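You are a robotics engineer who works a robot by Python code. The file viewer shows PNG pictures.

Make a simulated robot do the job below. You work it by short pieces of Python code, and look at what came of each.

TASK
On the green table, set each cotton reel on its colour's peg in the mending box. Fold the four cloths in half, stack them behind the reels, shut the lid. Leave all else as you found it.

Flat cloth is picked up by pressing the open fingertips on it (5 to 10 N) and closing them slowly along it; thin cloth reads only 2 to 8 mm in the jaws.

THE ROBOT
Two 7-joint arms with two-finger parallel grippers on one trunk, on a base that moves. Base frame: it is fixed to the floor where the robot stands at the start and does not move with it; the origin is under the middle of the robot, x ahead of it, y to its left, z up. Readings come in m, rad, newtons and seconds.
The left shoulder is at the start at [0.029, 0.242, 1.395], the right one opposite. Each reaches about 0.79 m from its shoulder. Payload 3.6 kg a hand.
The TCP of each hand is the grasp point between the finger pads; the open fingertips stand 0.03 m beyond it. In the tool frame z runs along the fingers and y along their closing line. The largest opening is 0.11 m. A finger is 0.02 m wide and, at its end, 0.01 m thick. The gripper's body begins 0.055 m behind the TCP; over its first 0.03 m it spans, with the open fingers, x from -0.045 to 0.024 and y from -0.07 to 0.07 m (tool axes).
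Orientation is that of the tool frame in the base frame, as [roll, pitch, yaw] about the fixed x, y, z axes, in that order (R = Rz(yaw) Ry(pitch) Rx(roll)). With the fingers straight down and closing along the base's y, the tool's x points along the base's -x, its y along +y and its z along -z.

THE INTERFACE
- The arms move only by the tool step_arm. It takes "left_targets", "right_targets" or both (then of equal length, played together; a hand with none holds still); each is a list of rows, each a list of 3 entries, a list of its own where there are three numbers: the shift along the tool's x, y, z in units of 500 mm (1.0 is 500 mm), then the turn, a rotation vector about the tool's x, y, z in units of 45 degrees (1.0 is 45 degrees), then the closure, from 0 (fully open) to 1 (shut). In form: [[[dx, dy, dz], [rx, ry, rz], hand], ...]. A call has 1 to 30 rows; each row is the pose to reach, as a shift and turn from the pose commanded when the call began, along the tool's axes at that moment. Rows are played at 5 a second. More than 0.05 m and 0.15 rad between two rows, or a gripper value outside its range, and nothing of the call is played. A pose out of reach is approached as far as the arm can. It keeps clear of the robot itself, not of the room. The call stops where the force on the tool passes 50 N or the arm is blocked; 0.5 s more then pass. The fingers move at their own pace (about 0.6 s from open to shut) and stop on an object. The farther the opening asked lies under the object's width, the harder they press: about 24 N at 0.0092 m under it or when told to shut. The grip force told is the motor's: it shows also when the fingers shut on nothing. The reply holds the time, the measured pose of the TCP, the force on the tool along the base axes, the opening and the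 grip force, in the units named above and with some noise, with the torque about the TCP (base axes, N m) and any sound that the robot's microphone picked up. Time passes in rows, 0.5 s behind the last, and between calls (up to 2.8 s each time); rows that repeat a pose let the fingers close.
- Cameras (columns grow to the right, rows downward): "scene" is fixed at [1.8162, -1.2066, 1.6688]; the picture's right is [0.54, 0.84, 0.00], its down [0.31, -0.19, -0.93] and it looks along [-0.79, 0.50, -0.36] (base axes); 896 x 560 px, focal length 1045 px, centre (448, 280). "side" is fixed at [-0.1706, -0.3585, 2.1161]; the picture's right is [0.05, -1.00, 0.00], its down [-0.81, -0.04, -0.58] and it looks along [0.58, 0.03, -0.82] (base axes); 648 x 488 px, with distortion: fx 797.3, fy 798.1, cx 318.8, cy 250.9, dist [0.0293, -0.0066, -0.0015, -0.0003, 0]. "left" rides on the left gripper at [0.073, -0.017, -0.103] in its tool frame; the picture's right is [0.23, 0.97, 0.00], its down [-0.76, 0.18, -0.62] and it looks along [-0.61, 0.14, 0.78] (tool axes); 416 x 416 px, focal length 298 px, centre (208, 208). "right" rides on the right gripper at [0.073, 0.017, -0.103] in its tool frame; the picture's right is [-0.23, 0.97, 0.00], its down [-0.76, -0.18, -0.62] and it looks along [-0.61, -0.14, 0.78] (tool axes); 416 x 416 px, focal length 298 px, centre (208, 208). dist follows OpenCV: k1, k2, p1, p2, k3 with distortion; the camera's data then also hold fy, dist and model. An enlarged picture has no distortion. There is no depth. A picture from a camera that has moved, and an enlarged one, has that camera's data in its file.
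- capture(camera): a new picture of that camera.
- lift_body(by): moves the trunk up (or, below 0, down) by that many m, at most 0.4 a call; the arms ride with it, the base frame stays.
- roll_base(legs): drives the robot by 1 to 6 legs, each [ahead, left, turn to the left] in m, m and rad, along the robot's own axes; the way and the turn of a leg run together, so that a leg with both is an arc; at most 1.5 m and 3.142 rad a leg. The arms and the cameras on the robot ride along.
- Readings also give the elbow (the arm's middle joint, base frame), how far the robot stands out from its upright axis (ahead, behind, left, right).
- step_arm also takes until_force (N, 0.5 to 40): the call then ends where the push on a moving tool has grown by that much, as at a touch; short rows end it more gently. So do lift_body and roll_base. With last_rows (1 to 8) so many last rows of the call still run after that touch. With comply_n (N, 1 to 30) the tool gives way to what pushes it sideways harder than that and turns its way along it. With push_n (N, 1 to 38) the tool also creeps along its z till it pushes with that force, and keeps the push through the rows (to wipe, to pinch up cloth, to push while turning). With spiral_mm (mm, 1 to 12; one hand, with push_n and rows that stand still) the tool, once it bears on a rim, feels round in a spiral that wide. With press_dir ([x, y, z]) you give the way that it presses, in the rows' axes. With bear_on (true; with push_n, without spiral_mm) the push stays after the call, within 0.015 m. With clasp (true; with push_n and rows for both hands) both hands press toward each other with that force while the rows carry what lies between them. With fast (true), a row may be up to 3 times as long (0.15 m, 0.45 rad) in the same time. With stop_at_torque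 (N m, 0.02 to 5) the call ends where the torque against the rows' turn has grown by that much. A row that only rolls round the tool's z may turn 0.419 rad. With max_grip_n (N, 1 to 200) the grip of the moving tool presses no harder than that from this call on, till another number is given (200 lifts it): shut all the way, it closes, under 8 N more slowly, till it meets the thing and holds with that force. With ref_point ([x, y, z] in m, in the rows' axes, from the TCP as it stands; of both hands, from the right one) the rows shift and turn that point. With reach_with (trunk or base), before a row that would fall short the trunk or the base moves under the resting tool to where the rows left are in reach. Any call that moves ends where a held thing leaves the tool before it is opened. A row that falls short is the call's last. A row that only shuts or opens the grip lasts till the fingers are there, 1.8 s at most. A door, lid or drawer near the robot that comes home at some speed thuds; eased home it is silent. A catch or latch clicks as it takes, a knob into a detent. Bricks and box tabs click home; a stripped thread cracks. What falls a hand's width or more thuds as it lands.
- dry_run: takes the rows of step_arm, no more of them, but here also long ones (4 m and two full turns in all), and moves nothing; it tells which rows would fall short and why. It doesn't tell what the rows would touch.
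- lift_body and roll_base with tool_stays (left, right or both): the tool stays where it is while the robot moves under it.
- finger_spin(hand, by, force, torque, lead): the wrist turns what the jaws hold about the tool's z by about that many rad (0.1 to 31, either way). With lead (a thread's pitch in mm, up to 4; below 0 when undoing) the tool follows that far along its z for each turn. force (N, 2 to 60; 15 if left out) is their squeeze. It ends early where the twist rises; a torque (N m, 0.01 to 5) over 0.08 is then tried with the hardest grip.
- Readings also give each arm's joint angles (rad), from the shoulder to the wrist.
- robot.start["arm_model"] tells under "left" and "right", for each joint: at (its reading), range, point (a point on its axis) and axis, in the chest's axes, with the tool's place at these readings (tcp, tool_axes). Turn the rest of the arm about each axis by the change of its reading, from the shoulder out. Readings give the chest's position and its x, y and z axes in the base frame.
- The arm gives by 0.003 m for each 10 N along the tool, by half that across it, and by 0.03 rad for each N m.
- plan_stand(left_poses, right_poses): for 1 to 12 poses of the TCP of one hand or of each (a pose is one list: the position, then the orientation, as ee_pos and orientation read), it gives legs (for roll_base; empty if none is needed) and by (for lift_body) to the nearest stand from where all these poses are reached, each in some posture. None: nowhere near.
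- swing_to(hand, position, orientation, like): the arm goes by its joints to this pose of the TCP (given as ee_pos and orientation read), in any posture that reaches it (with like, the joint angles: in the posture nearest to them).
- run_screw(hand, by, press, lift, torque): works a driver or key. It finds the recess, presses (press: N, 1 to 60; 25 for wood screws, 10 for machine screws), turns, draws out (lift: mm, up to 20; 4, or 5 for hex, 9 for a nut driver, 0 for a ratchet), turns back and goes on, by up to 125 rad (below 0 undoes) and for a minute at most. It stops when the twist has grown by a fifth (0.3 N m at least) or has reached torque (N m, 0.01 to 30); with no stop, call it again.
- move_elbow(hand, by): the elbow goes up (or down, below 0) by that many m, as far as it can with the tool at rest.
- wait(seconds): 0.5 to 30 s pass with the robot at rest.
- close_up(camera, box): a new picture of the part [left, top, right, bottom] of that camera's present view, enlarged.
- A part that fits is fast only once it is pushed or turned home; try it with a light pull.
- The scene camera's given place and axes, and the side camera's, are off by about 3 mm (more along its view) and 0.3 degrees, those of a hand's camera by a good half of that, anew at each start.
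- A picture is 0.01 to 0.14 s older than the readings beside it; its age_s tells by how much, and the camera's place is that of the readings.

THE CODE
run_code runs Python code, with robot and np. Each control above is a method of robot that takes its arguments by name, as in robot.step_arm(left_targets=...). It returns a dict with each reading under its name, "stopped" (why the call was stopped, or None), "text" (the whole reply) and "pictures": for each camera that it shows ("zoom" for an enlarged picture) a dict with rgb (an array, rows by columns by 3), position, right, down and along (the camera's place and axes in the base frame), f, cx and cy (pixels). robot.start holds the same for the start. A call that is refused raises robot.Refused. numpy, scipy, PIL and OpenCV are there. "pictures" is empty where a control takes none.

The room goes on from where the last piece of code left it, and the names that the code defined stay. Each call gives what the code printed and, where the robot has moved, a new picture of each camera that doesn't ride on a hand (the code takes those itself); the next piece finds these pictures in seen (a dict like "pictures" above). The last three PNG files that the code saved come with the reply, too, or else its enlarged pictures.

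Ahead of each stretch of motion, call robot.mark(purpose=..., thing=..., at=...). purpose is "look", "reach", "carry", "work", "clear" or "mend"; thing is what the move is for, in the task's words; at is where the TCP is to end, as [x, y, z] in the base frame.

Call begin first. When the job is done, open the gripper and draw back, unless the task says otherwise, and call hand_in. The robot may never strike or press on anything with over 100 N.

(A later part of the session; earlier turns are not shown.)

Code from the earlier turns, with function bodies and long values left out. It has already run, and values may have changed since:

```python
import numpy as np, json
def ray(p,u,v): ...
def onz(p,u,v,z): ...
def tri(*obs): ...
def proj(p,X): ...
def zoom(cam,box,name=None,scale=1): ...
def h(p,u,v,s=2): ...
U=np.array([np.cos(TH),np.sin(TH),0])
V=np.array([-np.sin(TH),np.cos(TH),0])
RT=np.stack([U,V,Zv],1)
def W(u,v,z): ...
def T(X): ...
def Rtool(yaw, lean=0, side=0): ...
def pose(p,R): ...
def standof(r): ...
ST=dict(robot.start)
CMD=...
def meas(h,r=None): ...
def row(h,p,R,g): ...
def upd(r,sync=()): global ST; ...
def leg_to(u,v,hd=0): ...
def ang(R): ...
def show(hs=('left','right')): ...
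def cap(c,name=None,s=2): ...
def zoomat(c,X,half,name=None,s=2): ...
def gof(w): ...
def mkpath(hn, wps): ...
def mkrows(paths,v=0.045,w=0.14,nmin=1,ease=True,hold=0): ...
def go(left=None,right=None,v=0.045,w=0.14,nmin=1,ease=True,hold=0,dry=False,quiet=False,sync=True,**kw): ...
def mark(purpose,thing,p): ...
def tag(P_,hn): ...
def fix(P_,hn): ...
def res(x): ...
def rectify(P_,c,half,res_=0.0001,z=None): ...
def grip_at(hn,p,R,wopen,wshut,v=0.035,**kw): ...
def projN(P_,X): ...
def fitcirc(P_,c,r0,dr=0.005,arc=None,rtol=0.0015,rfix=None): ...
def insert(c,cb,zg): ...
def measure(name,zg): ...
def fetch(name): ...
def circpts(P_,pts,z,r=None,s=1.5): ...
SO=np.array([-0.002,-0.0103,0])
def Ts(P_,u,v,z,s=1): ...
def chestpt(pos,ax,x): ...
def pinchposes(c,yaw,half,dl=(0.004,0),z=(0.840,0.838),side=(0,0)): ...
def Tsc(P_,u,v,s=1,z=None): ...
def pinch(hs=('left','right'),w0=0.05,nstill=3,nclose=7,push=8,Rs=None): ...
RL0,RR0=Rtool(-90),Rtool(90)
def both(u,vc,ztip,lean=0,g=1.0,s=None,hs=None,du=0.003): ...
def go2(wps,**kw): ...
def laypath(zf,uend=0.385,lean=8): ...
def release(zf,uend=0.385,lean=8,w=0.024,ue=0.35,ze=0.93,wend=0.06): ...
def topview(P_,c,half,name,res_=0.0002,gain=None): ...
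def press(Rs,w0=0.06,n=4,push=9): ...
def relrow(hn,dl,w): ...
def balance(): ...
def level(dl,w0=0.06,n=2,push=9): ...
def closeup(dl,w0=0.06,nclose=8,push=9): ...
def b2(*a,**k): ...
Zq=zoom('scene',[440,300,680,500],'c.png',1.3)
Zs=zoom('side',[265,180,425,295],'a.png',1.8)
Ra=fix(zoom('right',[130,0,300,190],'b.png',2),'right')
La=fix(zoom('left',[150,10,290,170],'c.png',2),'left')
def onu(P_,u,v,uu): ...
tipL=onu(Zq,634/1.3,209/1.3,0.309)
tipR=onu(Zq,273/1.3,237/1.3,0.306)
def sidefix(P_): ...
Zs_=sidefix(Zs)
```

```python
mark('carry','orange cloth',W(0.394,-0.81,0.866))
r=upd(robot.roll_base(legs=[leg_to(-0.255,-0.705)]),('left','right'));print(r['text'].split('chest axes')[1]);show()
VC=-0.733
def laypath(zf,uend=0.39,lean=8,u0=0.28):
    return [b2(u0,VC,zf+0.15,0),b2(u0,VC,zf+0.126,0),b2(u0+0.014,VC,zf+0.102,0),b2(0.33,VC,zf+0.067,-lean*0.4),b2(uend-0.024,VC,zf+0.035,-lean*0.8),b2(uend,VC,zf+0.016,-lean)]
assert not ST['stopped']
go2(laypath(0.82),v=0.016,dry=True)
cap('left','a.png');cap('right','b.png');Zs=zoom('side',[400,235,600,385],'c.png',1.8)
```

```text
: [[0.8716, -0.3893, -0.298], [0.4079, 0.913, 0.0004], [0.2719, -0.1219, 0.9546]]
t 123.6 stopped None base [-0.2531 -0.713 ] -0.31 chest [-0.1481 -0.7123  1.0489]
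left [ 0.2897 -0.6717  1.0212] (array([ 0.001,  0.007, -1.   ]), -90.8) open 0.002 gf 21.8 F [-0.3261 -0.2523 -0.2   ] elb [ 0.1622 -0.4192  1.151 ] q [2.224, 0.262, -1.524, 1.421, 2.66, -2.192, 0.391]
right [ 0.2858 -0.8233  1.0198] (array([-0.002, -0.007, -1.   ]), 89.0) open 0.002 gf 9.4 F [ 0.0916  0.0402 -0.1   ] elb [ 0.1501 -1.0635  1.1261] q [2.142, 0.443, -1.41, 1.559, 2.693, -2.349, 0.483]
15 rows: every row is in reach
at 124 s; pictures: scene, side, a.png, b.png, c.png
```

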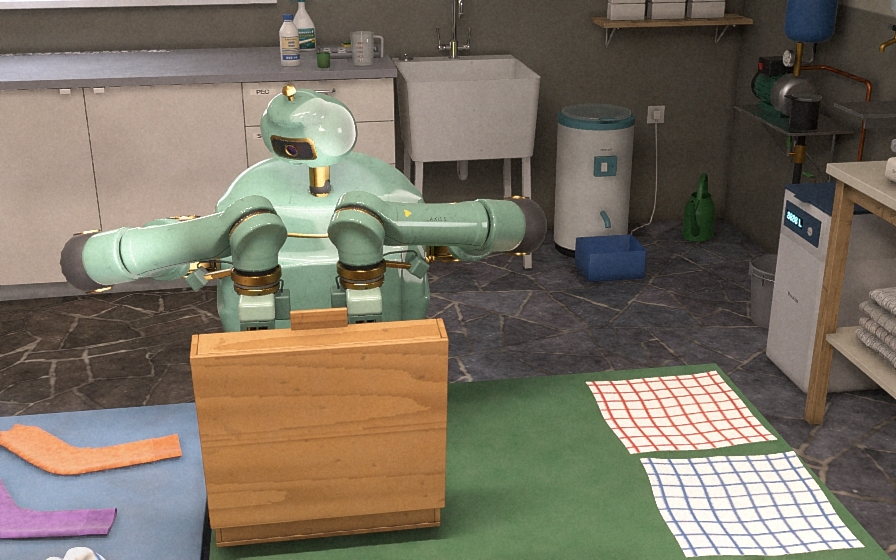

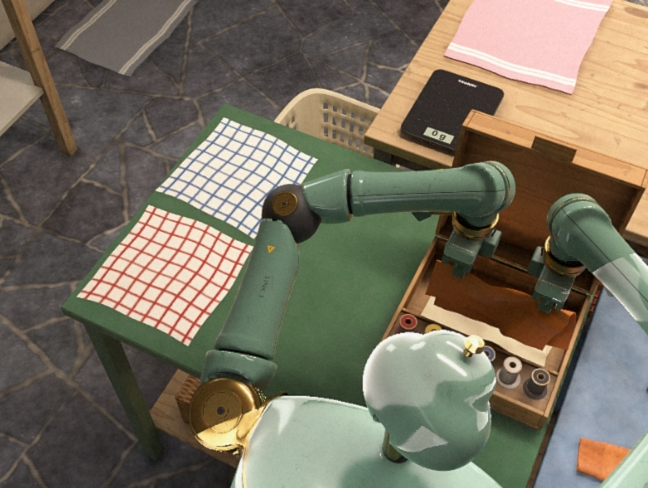

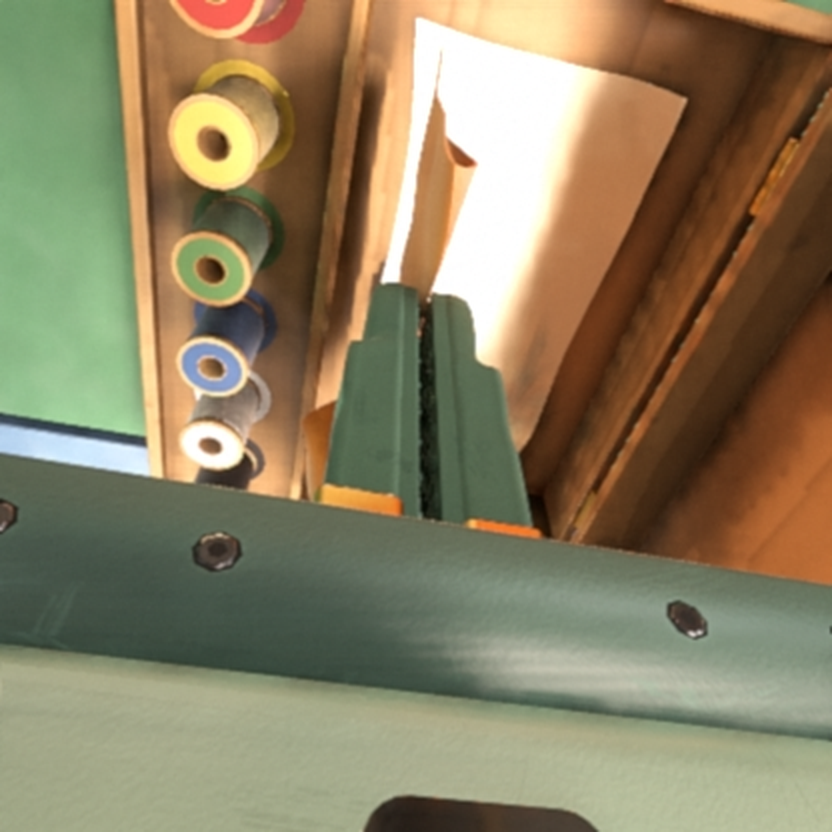

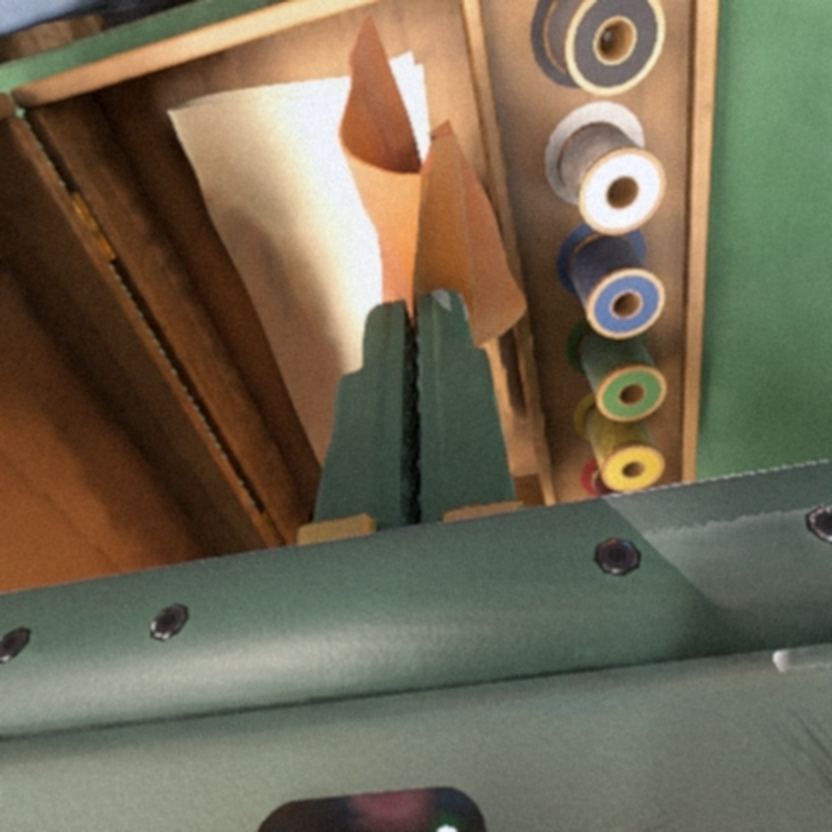

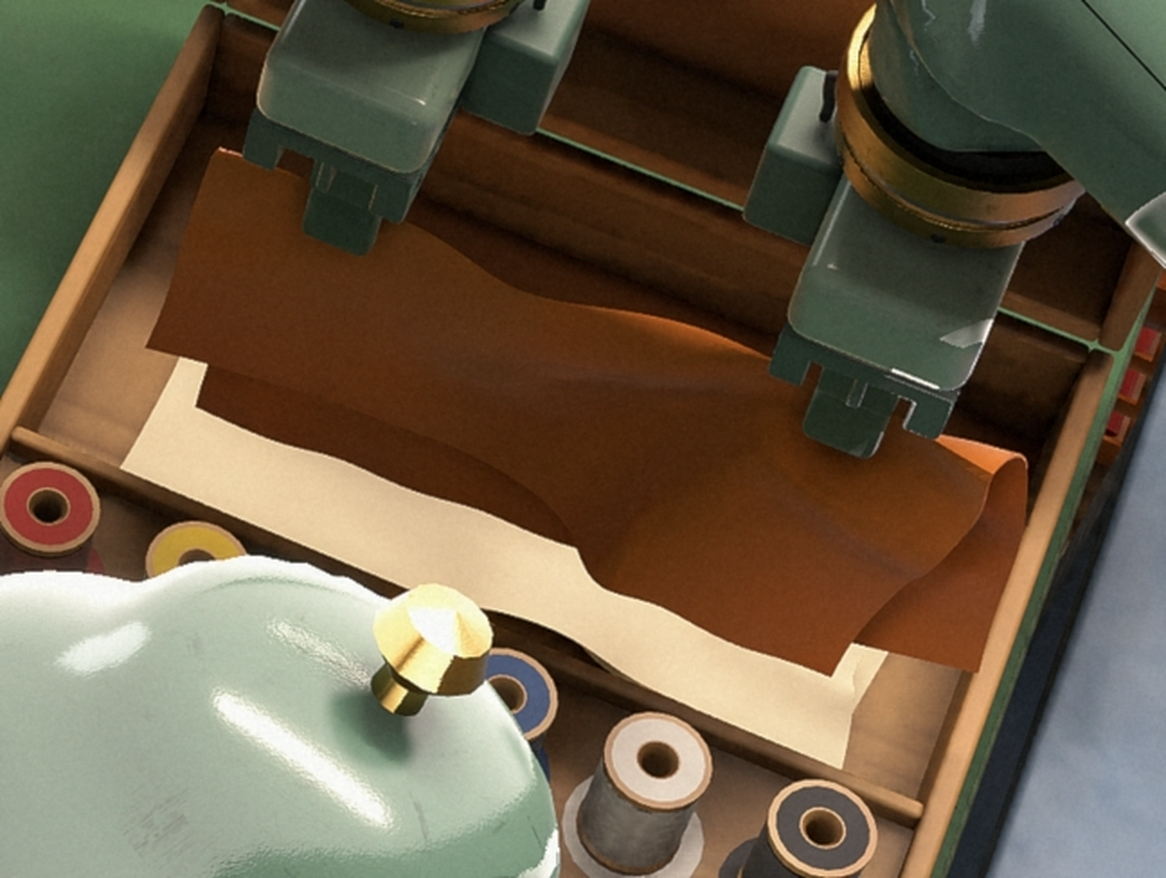

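```python
def laypath(zf,uend=0.39,lean=8,u0=0.289):
    return [b2(u0-0.002,VC,zf+0.148,0),b2(u0+0.002,VC,zf+0.124,0),b2(u0+0.014,VC,zf+0.101,0),b2(0.334,VC,zf+0.067,-lean*0.4),b2(uend-0.023,VC,zf+0.036,-lean*0.8),b2(uend,VC,zf+0.017,-lean)]
go2(laypath(0.82),v=0.015)
cap('left','a.png');cap('right','b.png');Zs=zoom('side',[400,235,600,385],'c.png',1.8)
```

```text
15 rows ["left joints allow a turn about the tool's z of: [3.142, -3.316]", "right joints allow a turn about the tool's z of: [3.491, -3.316]"]
t 127.9 stopped None base [-0.2531 -0.7131] -0.31 chest [-0.1482 -0.7119  1.0494]
left [ 0.395  -0.6561  0.867 ] (array([-0.143,  0.002, -0.99 ]), -90.1) open 0.002 gf 21.3 F [-0.3953  0.1541  0.4   ] elb [ 0.1846 -0.49    1.043 ] q [1.861, 0.035, -1.48, 0.745, 2.335, -2.15, -0.101]
right [ 0.3939 -0.8091  0.8663] (array([-0.137, -0.002, -0.991]), 90.0) open 0.002 gf 9.3 F [0.1027 0.2635 0.1   ] elb [ 0.1809 -0.969   1.021 ] q [1.773, 0.133, -1.281, 0.862, 2.243, -2.297, -0.024]
at 128 s; pictures: scene, side, a.png, b.png, c.png
```

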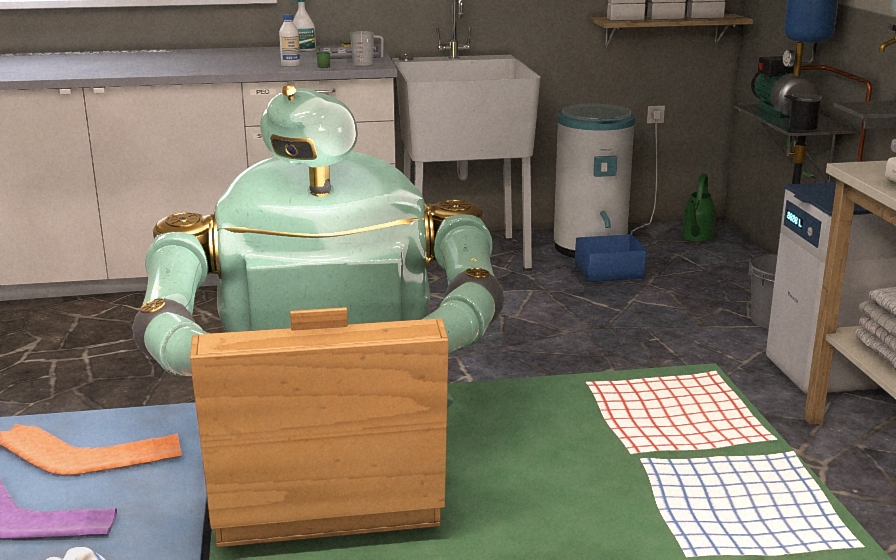

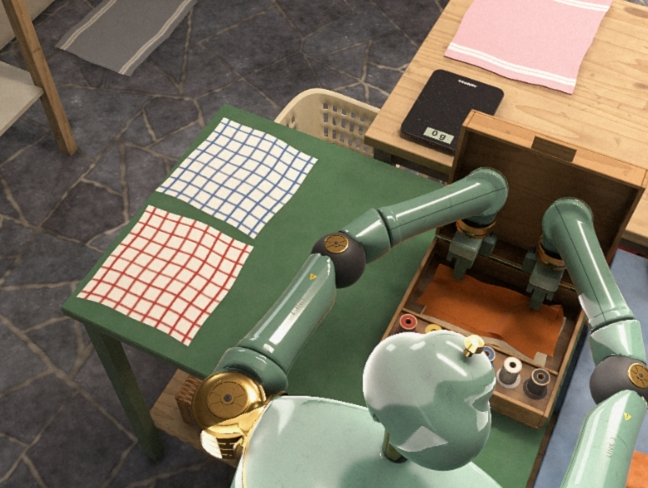

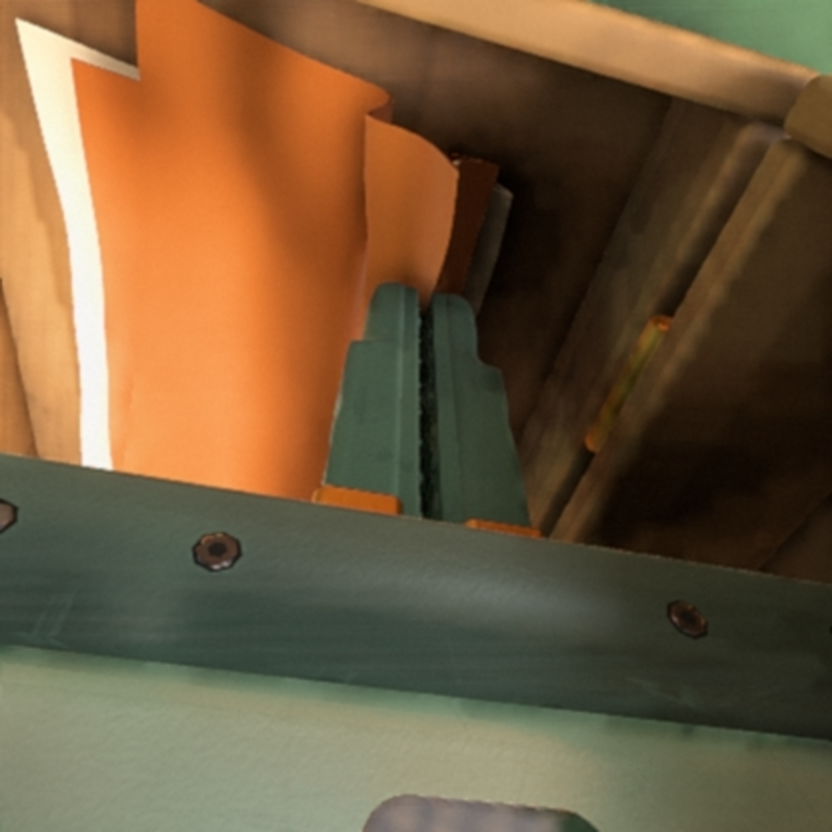

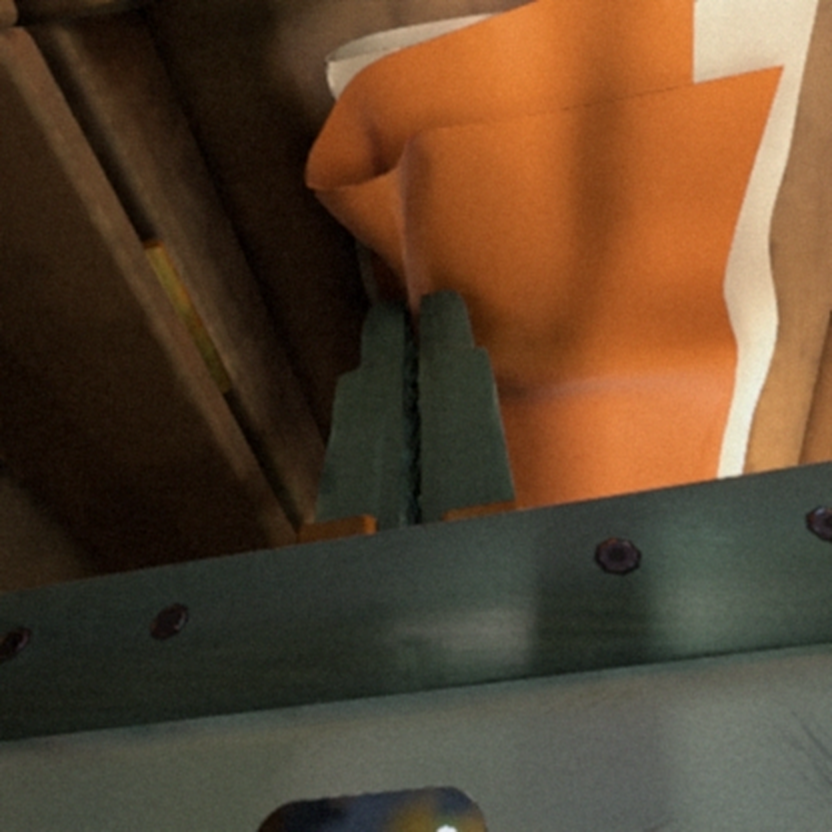

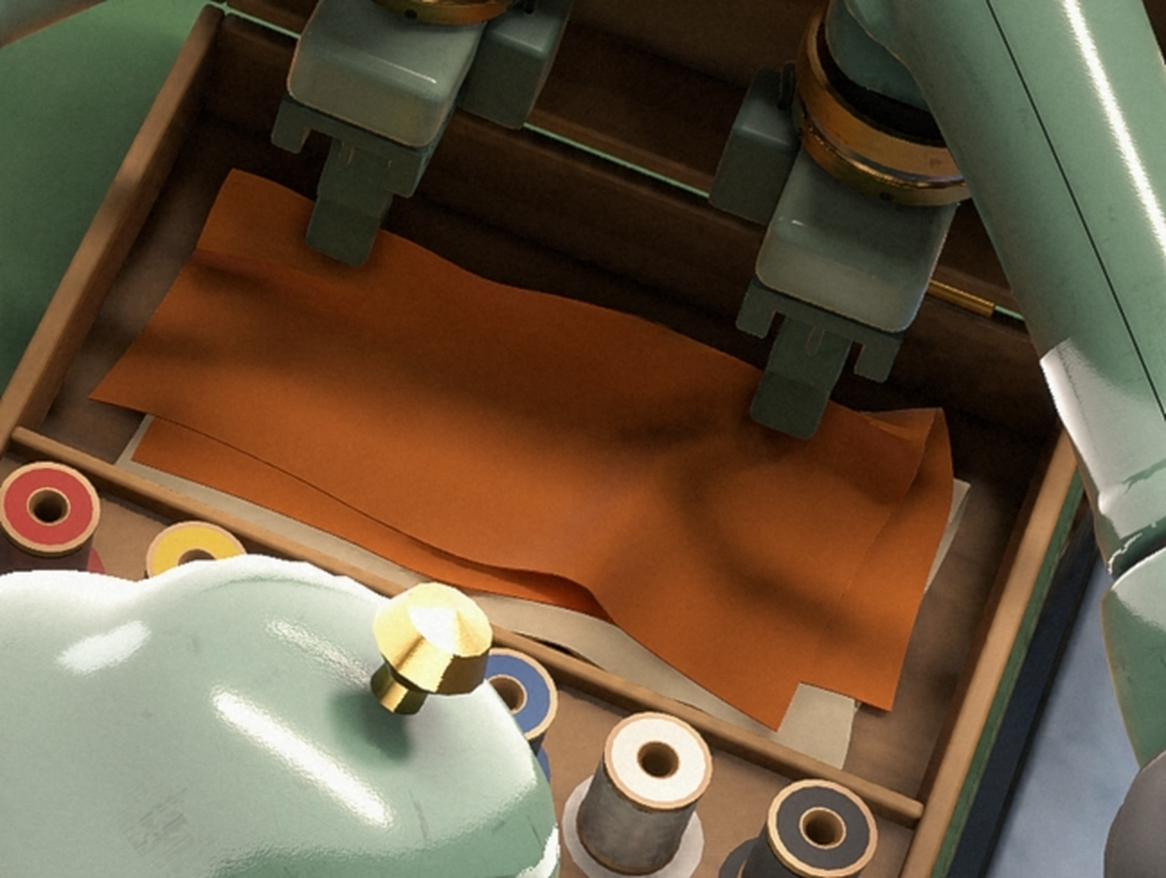

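```python
def release(zf,uend=0.39,lean=8,w=0.022,ue=0.35,ze=0.93,wend=0.06):
    g=gof(w)
    for hn in('left','right'): CMD[hn]['g']=g
    wps=[b2(uend+0.004,VC,zf+0.042,-lean,g),b2(uend-0.005,VC,zf+0.075,-lean*0.5,g),b2(ue,VC,ze,0,gof(wend))]
    paths={'left':mkpath('left',[w_[0] for w_ in wps]),'right':mkpath('right',[w_[1] for w_ in wps])}
    rows=mkrows(paths,v=0.022)
    for hn in paths: rows[hn+'_targets'].insert(0,row(hn,CMD[hn]['p'],CMD[hn]['R'],g))
    r=upd(robot.step_arm(**rows),('left','right'))
    for hn in paths: CMD[hn]['g']=gof(wend)
    print([l for l in r['text'].split('\n') if not l.startswith(('clock','left_','right_','trunk travel','robot x','stands out','chest '))]);show()
mark('clear','orange cloth',W(0.35,-0.81,0.95))
release(0.82,ze=0.92,wend=0.04)
Lb=fix(cap('left','a.png'),'left');Rb=fix(cap('right','b.png'),'right');Zs=sidefix(zoom('side',[400,235,600,385],'c.png',1.8))
```

```text
["left joints allow a turn about the tool's z of: [3.665, -3.316]", "right joints allow a turn about the tool's z of: [3.316, -3.665]"]
t 130.0 stopped None base [-0.2531 -0.7131] -0.31 chest [-0.1482 -0.7119  1.0493]
left [ 0.35   -0.656   0.9513] (array([ 0.002, -0.003, -1.   ]), -90.1) open 0.04 gf 0.1 F [-0.2635  0.1027 -0.1   ] elb [ 0.1782 -0.4262  1.092 ] q [2.019, 0.239, -1.48, 1.25, 2.412, -2.147, 0.204]
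right [ 0.3504 -0.8104  0.9498] (array([-0.004, -0.   , -1.   ]), 90.1) open 0.0403 gf 0.0 F [0.1429 0.172  0.1   ] elb [ 0.172  -1.0265  1.0661] q [1.923, 0.318, -1.326, 1.309, 2.409, -2.321, 0.271]
at 130 s; pictures: scene, side, a.png, b.png, c.png
```

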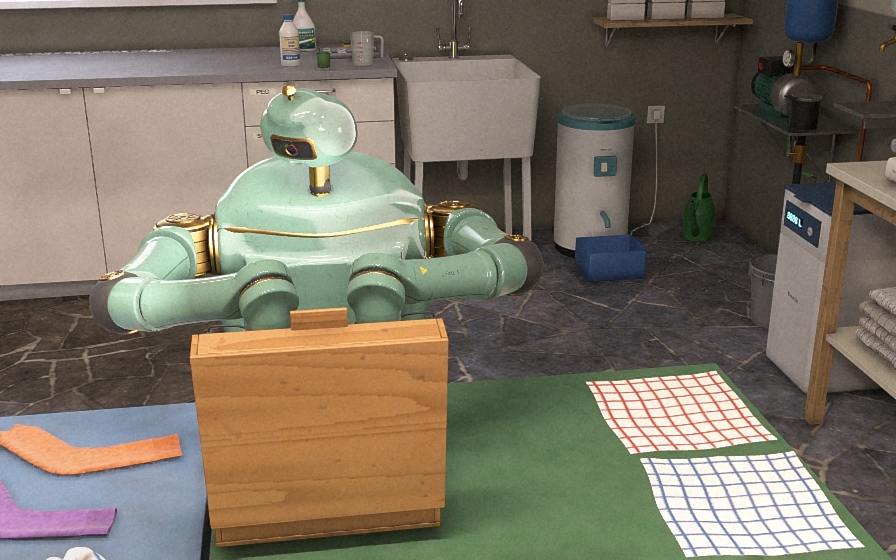

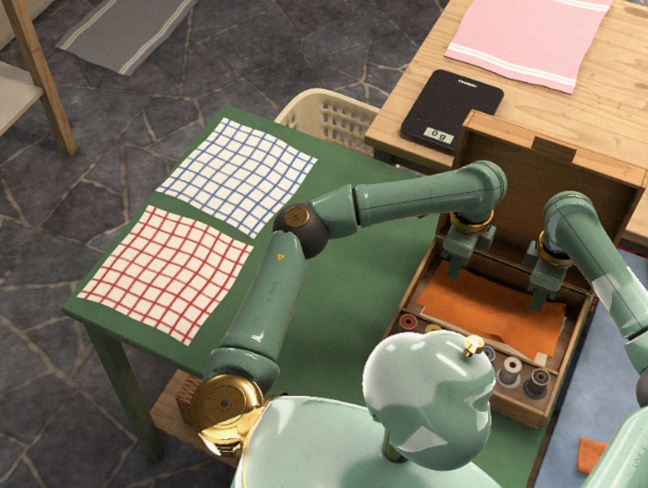

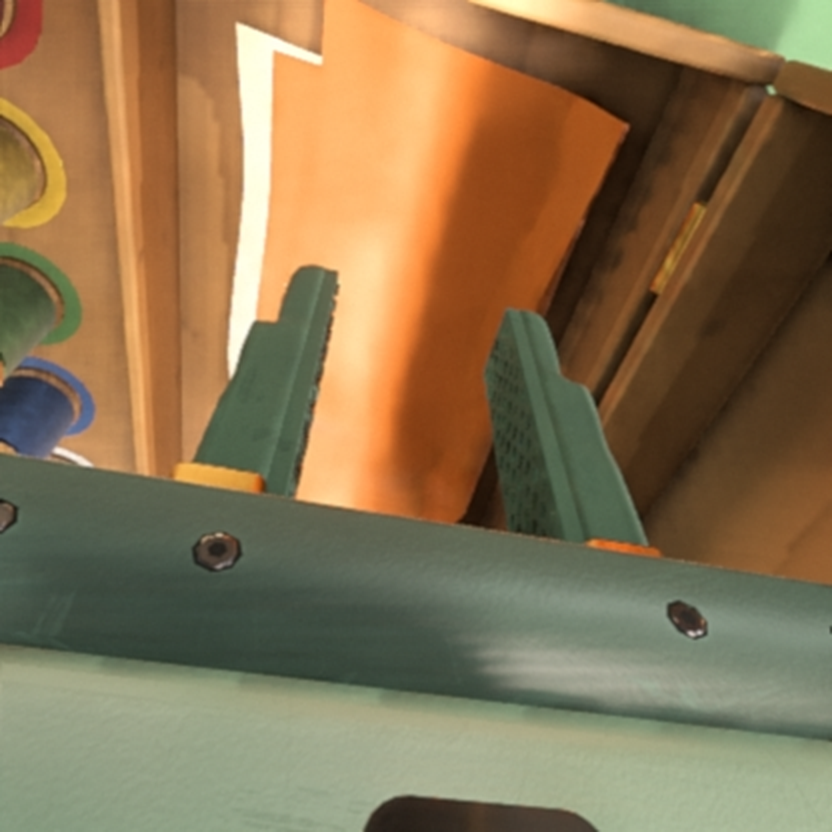

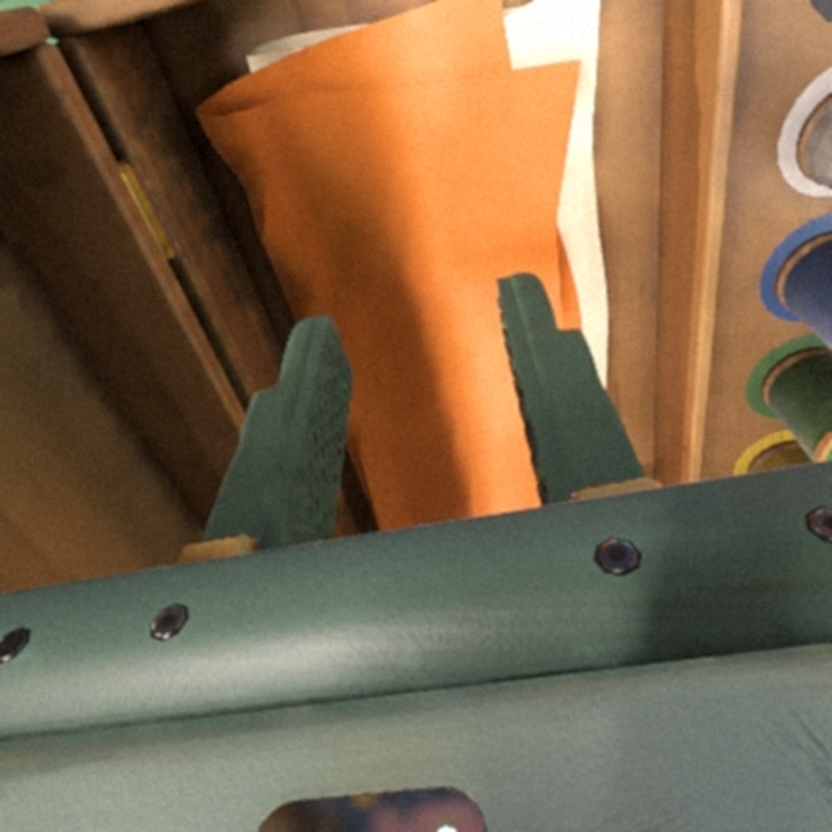

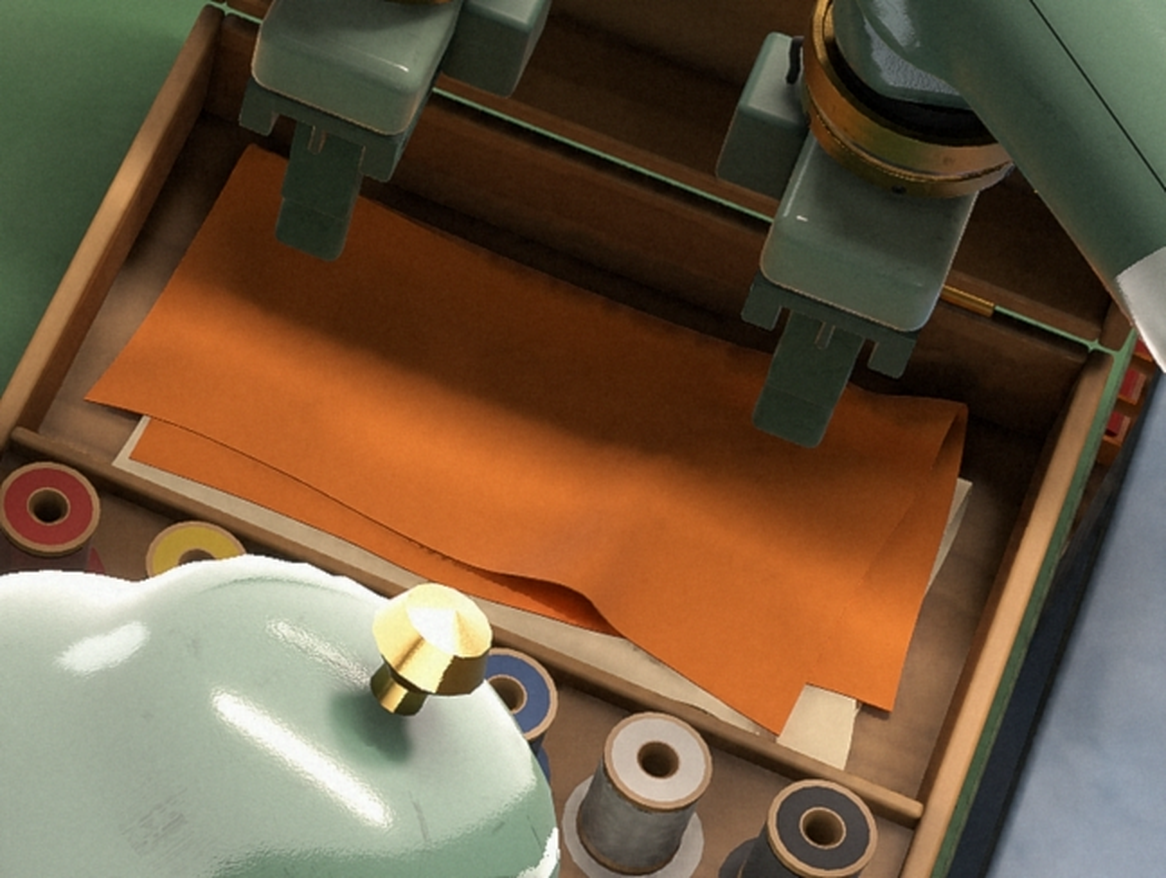

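```python
topview(Zs,W(0.345,-0.74,0.821),0.16,'a.png',res_=0.0003)
for k,uv in dict(topL=(85,400),botL=(130,458),topR=(780,736),botR=(892,712),foldL=(248,143),foldR=(966,405)).items(): print(k,T(onz(Zs,uv[0]/1.8,uv[1]/1.8,0.821))[:2])
for nm,P_,a,b in (('topR',Rb,(580,60),(780,736)),('foldR',Rb,(196,108),(966,405)),('botL',Lb,(273,51),(130,458)),('foldL',Lb,(630,125),(248,143))):
    X,e=tri((P_,a[0]/2,a[1]/2),(Zs,b[0]/1.8,b[1]/1.8));print(nm,T(X),np.round(e,4))
```

```text
topL [ 0.3002 -0.6031]
botL [ 0.2864 -0.6245]
topR [ 0.284  -0.8426]
botR [ 0.3077 -0.8712]
foldL [ 0.4188 -0.613 ]
foldR [ 0.4268 -0.8594]
topR [ 0.2861 -0.8425  0.8176] [0.0003 0.0003]
foldR [ 0.4142 -0.8596  0.8377] [0.0011 0.0011]
botL [ 0.29   -0.6238  0.8151] [0.0001 0.0001]
foldL [ 0.4133 -0.615   0.8301] [0.001 0.001]
at 130 s; pictures: a.png
```

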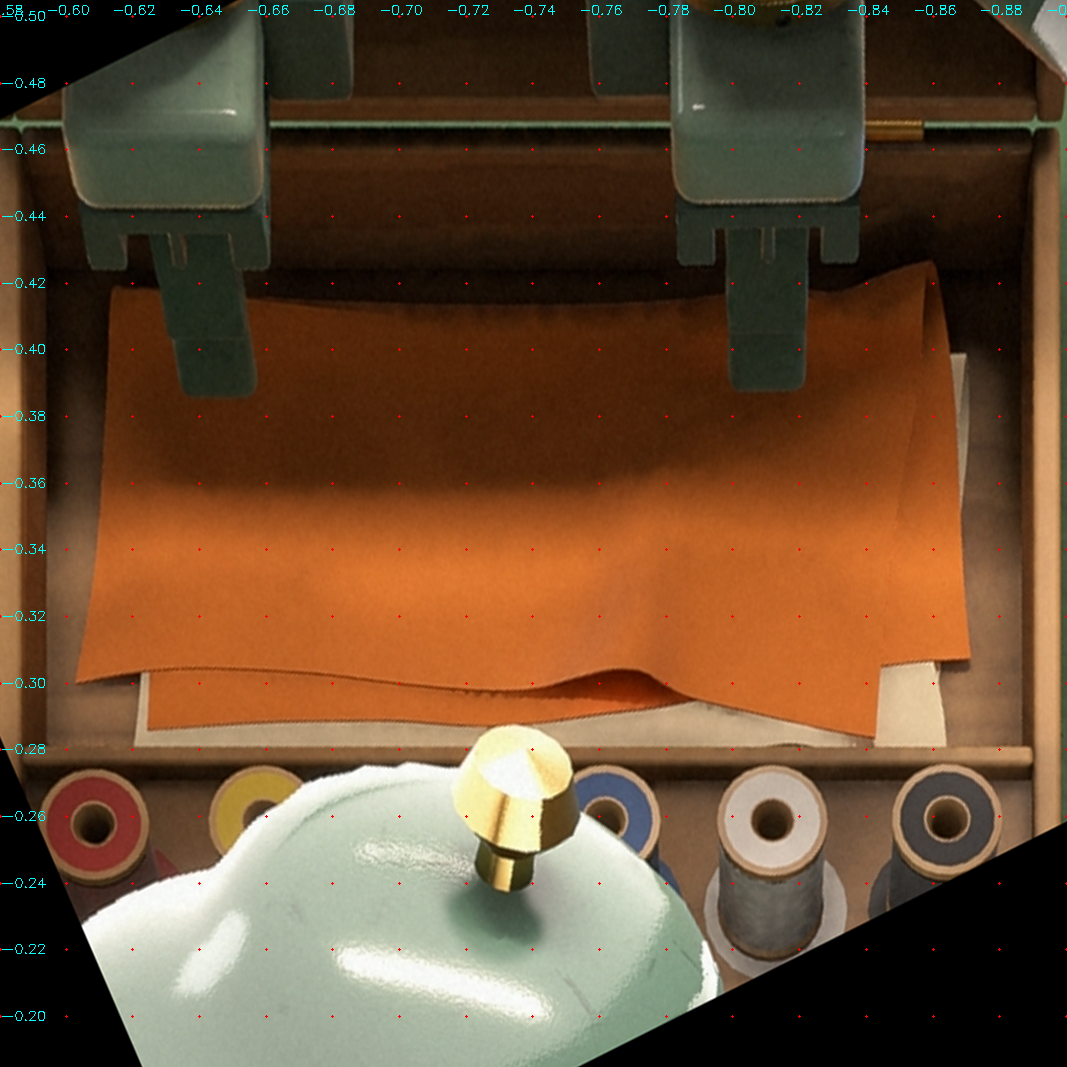

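```python
def tip(u,v,z,R): return W(u,v,z)-0.03*R[:,2]
RLp=Rtool(-90,-6)
mark('mend','orange cloth',W(0.321,-0.849,0.847))
go(left=[(tip(0.305,-0.655,0.86,RLp),RLp,1.0),(tip(0.290,-0.655,0.823,RLp),RLp,1.0)],right=[(tip(0.312,-0.82,0.86,RR0),RR0,1.0),(tip(0.305,-0.822,0.823,RR0),RR0,1.0)],v=0.025)
cap('left','a.png');cap('right','b.png');Zs=sidefix(zoom('side',[400,235,600,385],'c.png',1.8))
```

```text
6 rows ["left joints allow a turn about the tool's z of: [3.84, -3.316]", "right joints allow a turn about the tool's z of: [3.491, -3.665]"]
t 131.7 stopped None base [-0.2531 -0.7131] -0.31 chest [-0.1481 -0.7118  1.0489]
left [ 0.2941 -0.6559  0.8525] (array([-0.101, -0.   , -0.995]), -89.8) open 0.0 gf 17.1 F [ 0.0112  0.2233 -0.1   ] elb [ 0.1769 -0.4007  1.035 ] q [1.843, 0.325, -1.534, 1.504, 2.299, -2.004, 0.286]
right [ 0.3049 -0.8211  0.8538] (array([ 0.,  0., -1.]), 90.0) open 0.0 gf 19.0 F [0.  0.  0.2] elb [ 0.1581 -1.0665  0.998 ] q [1.691, 0.452, -1.318, 1.627, 2.178, -2.178, 0.326]
at 132 s; pictures: scene, side, a.png, b.png, c.png
```

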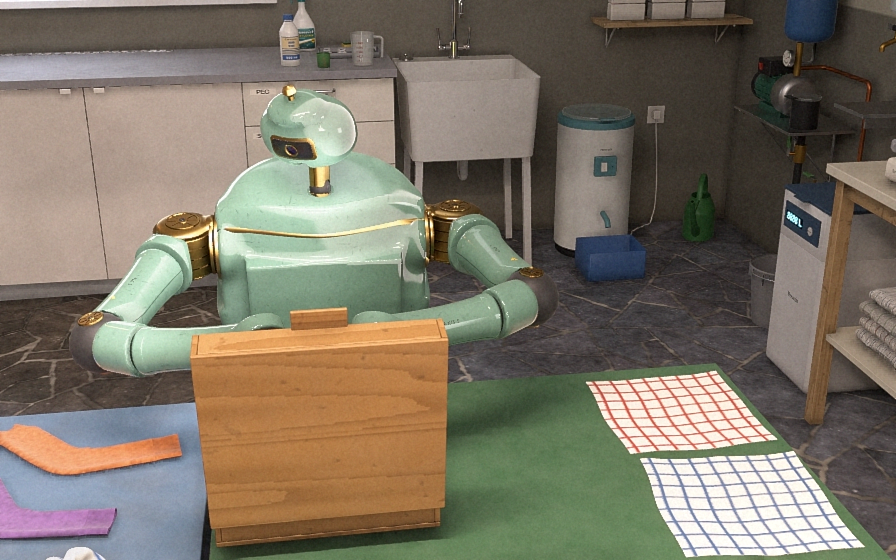

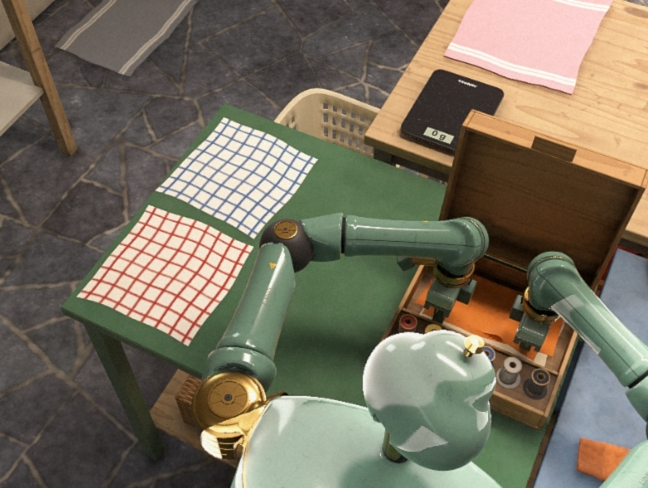

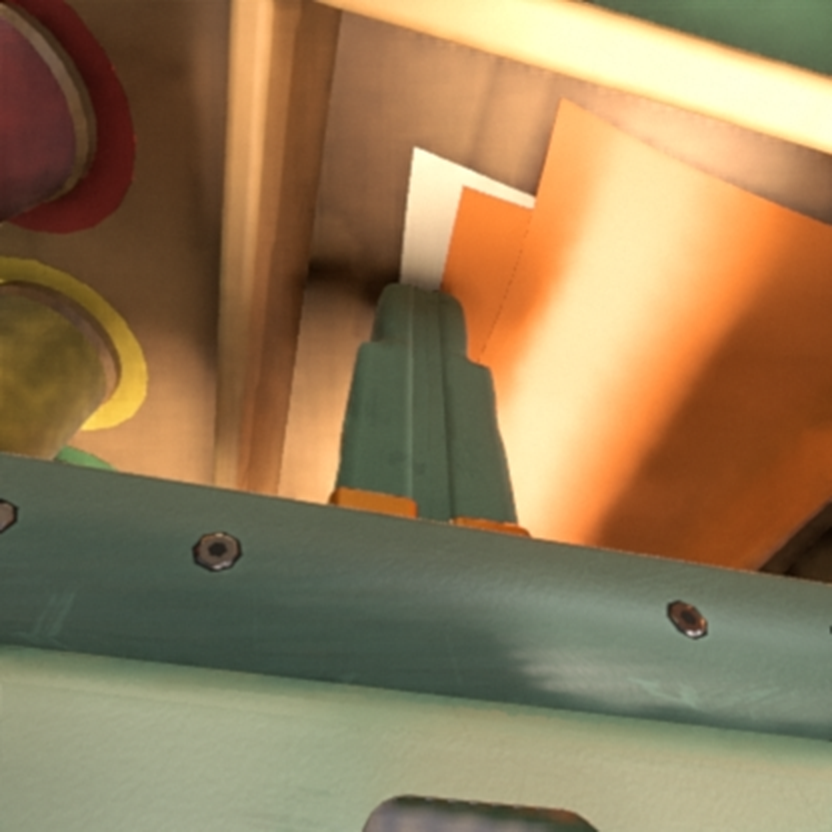

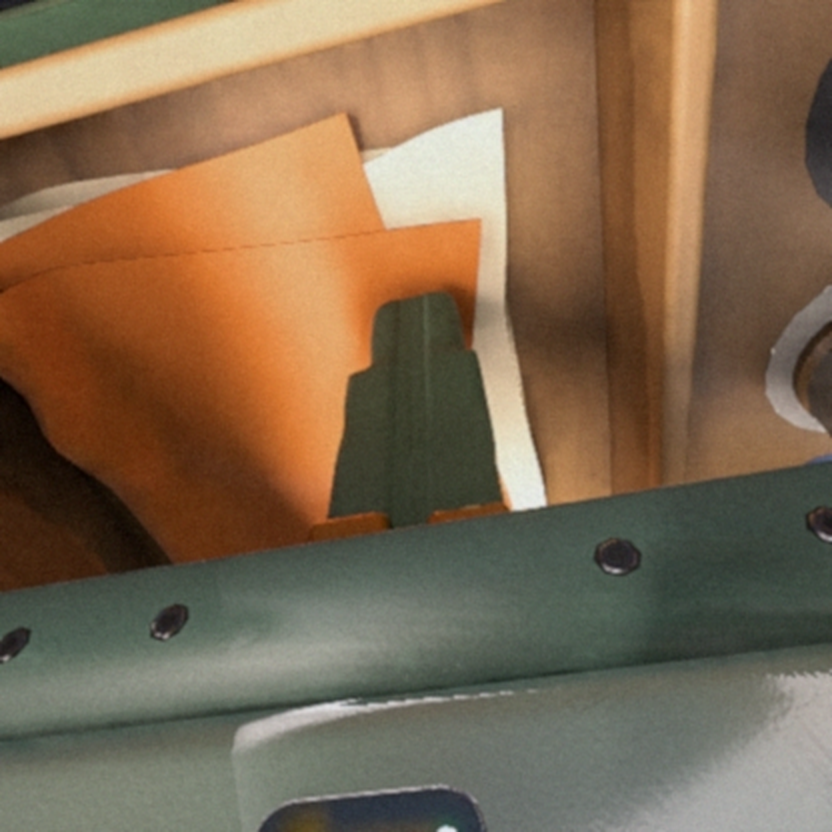

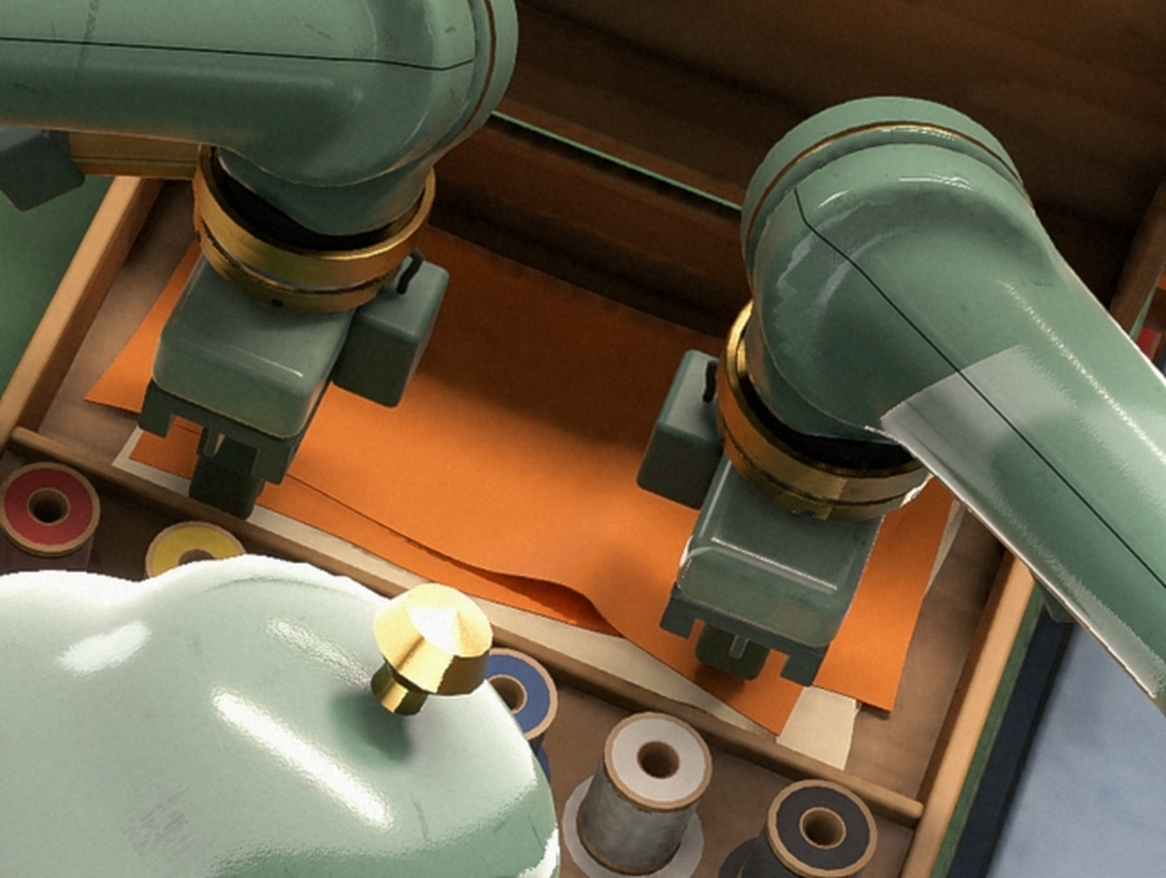

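```python
def shiftrow(hn,d,g=1.0): return [list(map(float,CMD[hn]['R'].T@d/0.5)),[0.,0.,0.],g]
d=0.015*U-0.026*V
fr=[0,0,0,0.2,0.4,0.6,0.8,1.0]
r=upd(robot.step_arm(left_targets=[shiftrow('left',0*d) for f in fr],right_targets=[shiftrow('right',f*d) for f in fr],push_n=2.2),('left','right'));show()
cap('left','a.png');cap('right','b.png');Zs=sidefix(zoom('side',[400,235,600,385],'c.png',1.8))
```

```text
t 133.7 stopped None base [-0.2531 -0.7131] -0.31 chest [-0.1481 -0.712   1.0489]
left [ 0.293  -0.6555  0.8467] (array([-0.101, -0.   , -0.995]), -89.8) open 0.0 gf 17.6 F [0.1027 0.2635 1.7   ] elb [ 0.1765 -0.3998  1.0321] q [1.831, 0.328, -1.534, 1.51, 2.283, -1.993, 0.283]
right [ 0.3206 -0.8474  0.8478] (array([ 0.   ,  0.002, -1.   ]), 90.0) open 0.0 gf 18.7 F [ 0.2233 -0.0112  0.2   ] elb [ 0.1517 -1.0792  0.992 ] q [1.665, 0.494, -1.292, 1.585, 2.152, -2.178, 0.234]
at 134 s; pictures: scene, side, a.png, b.png, c.png
```

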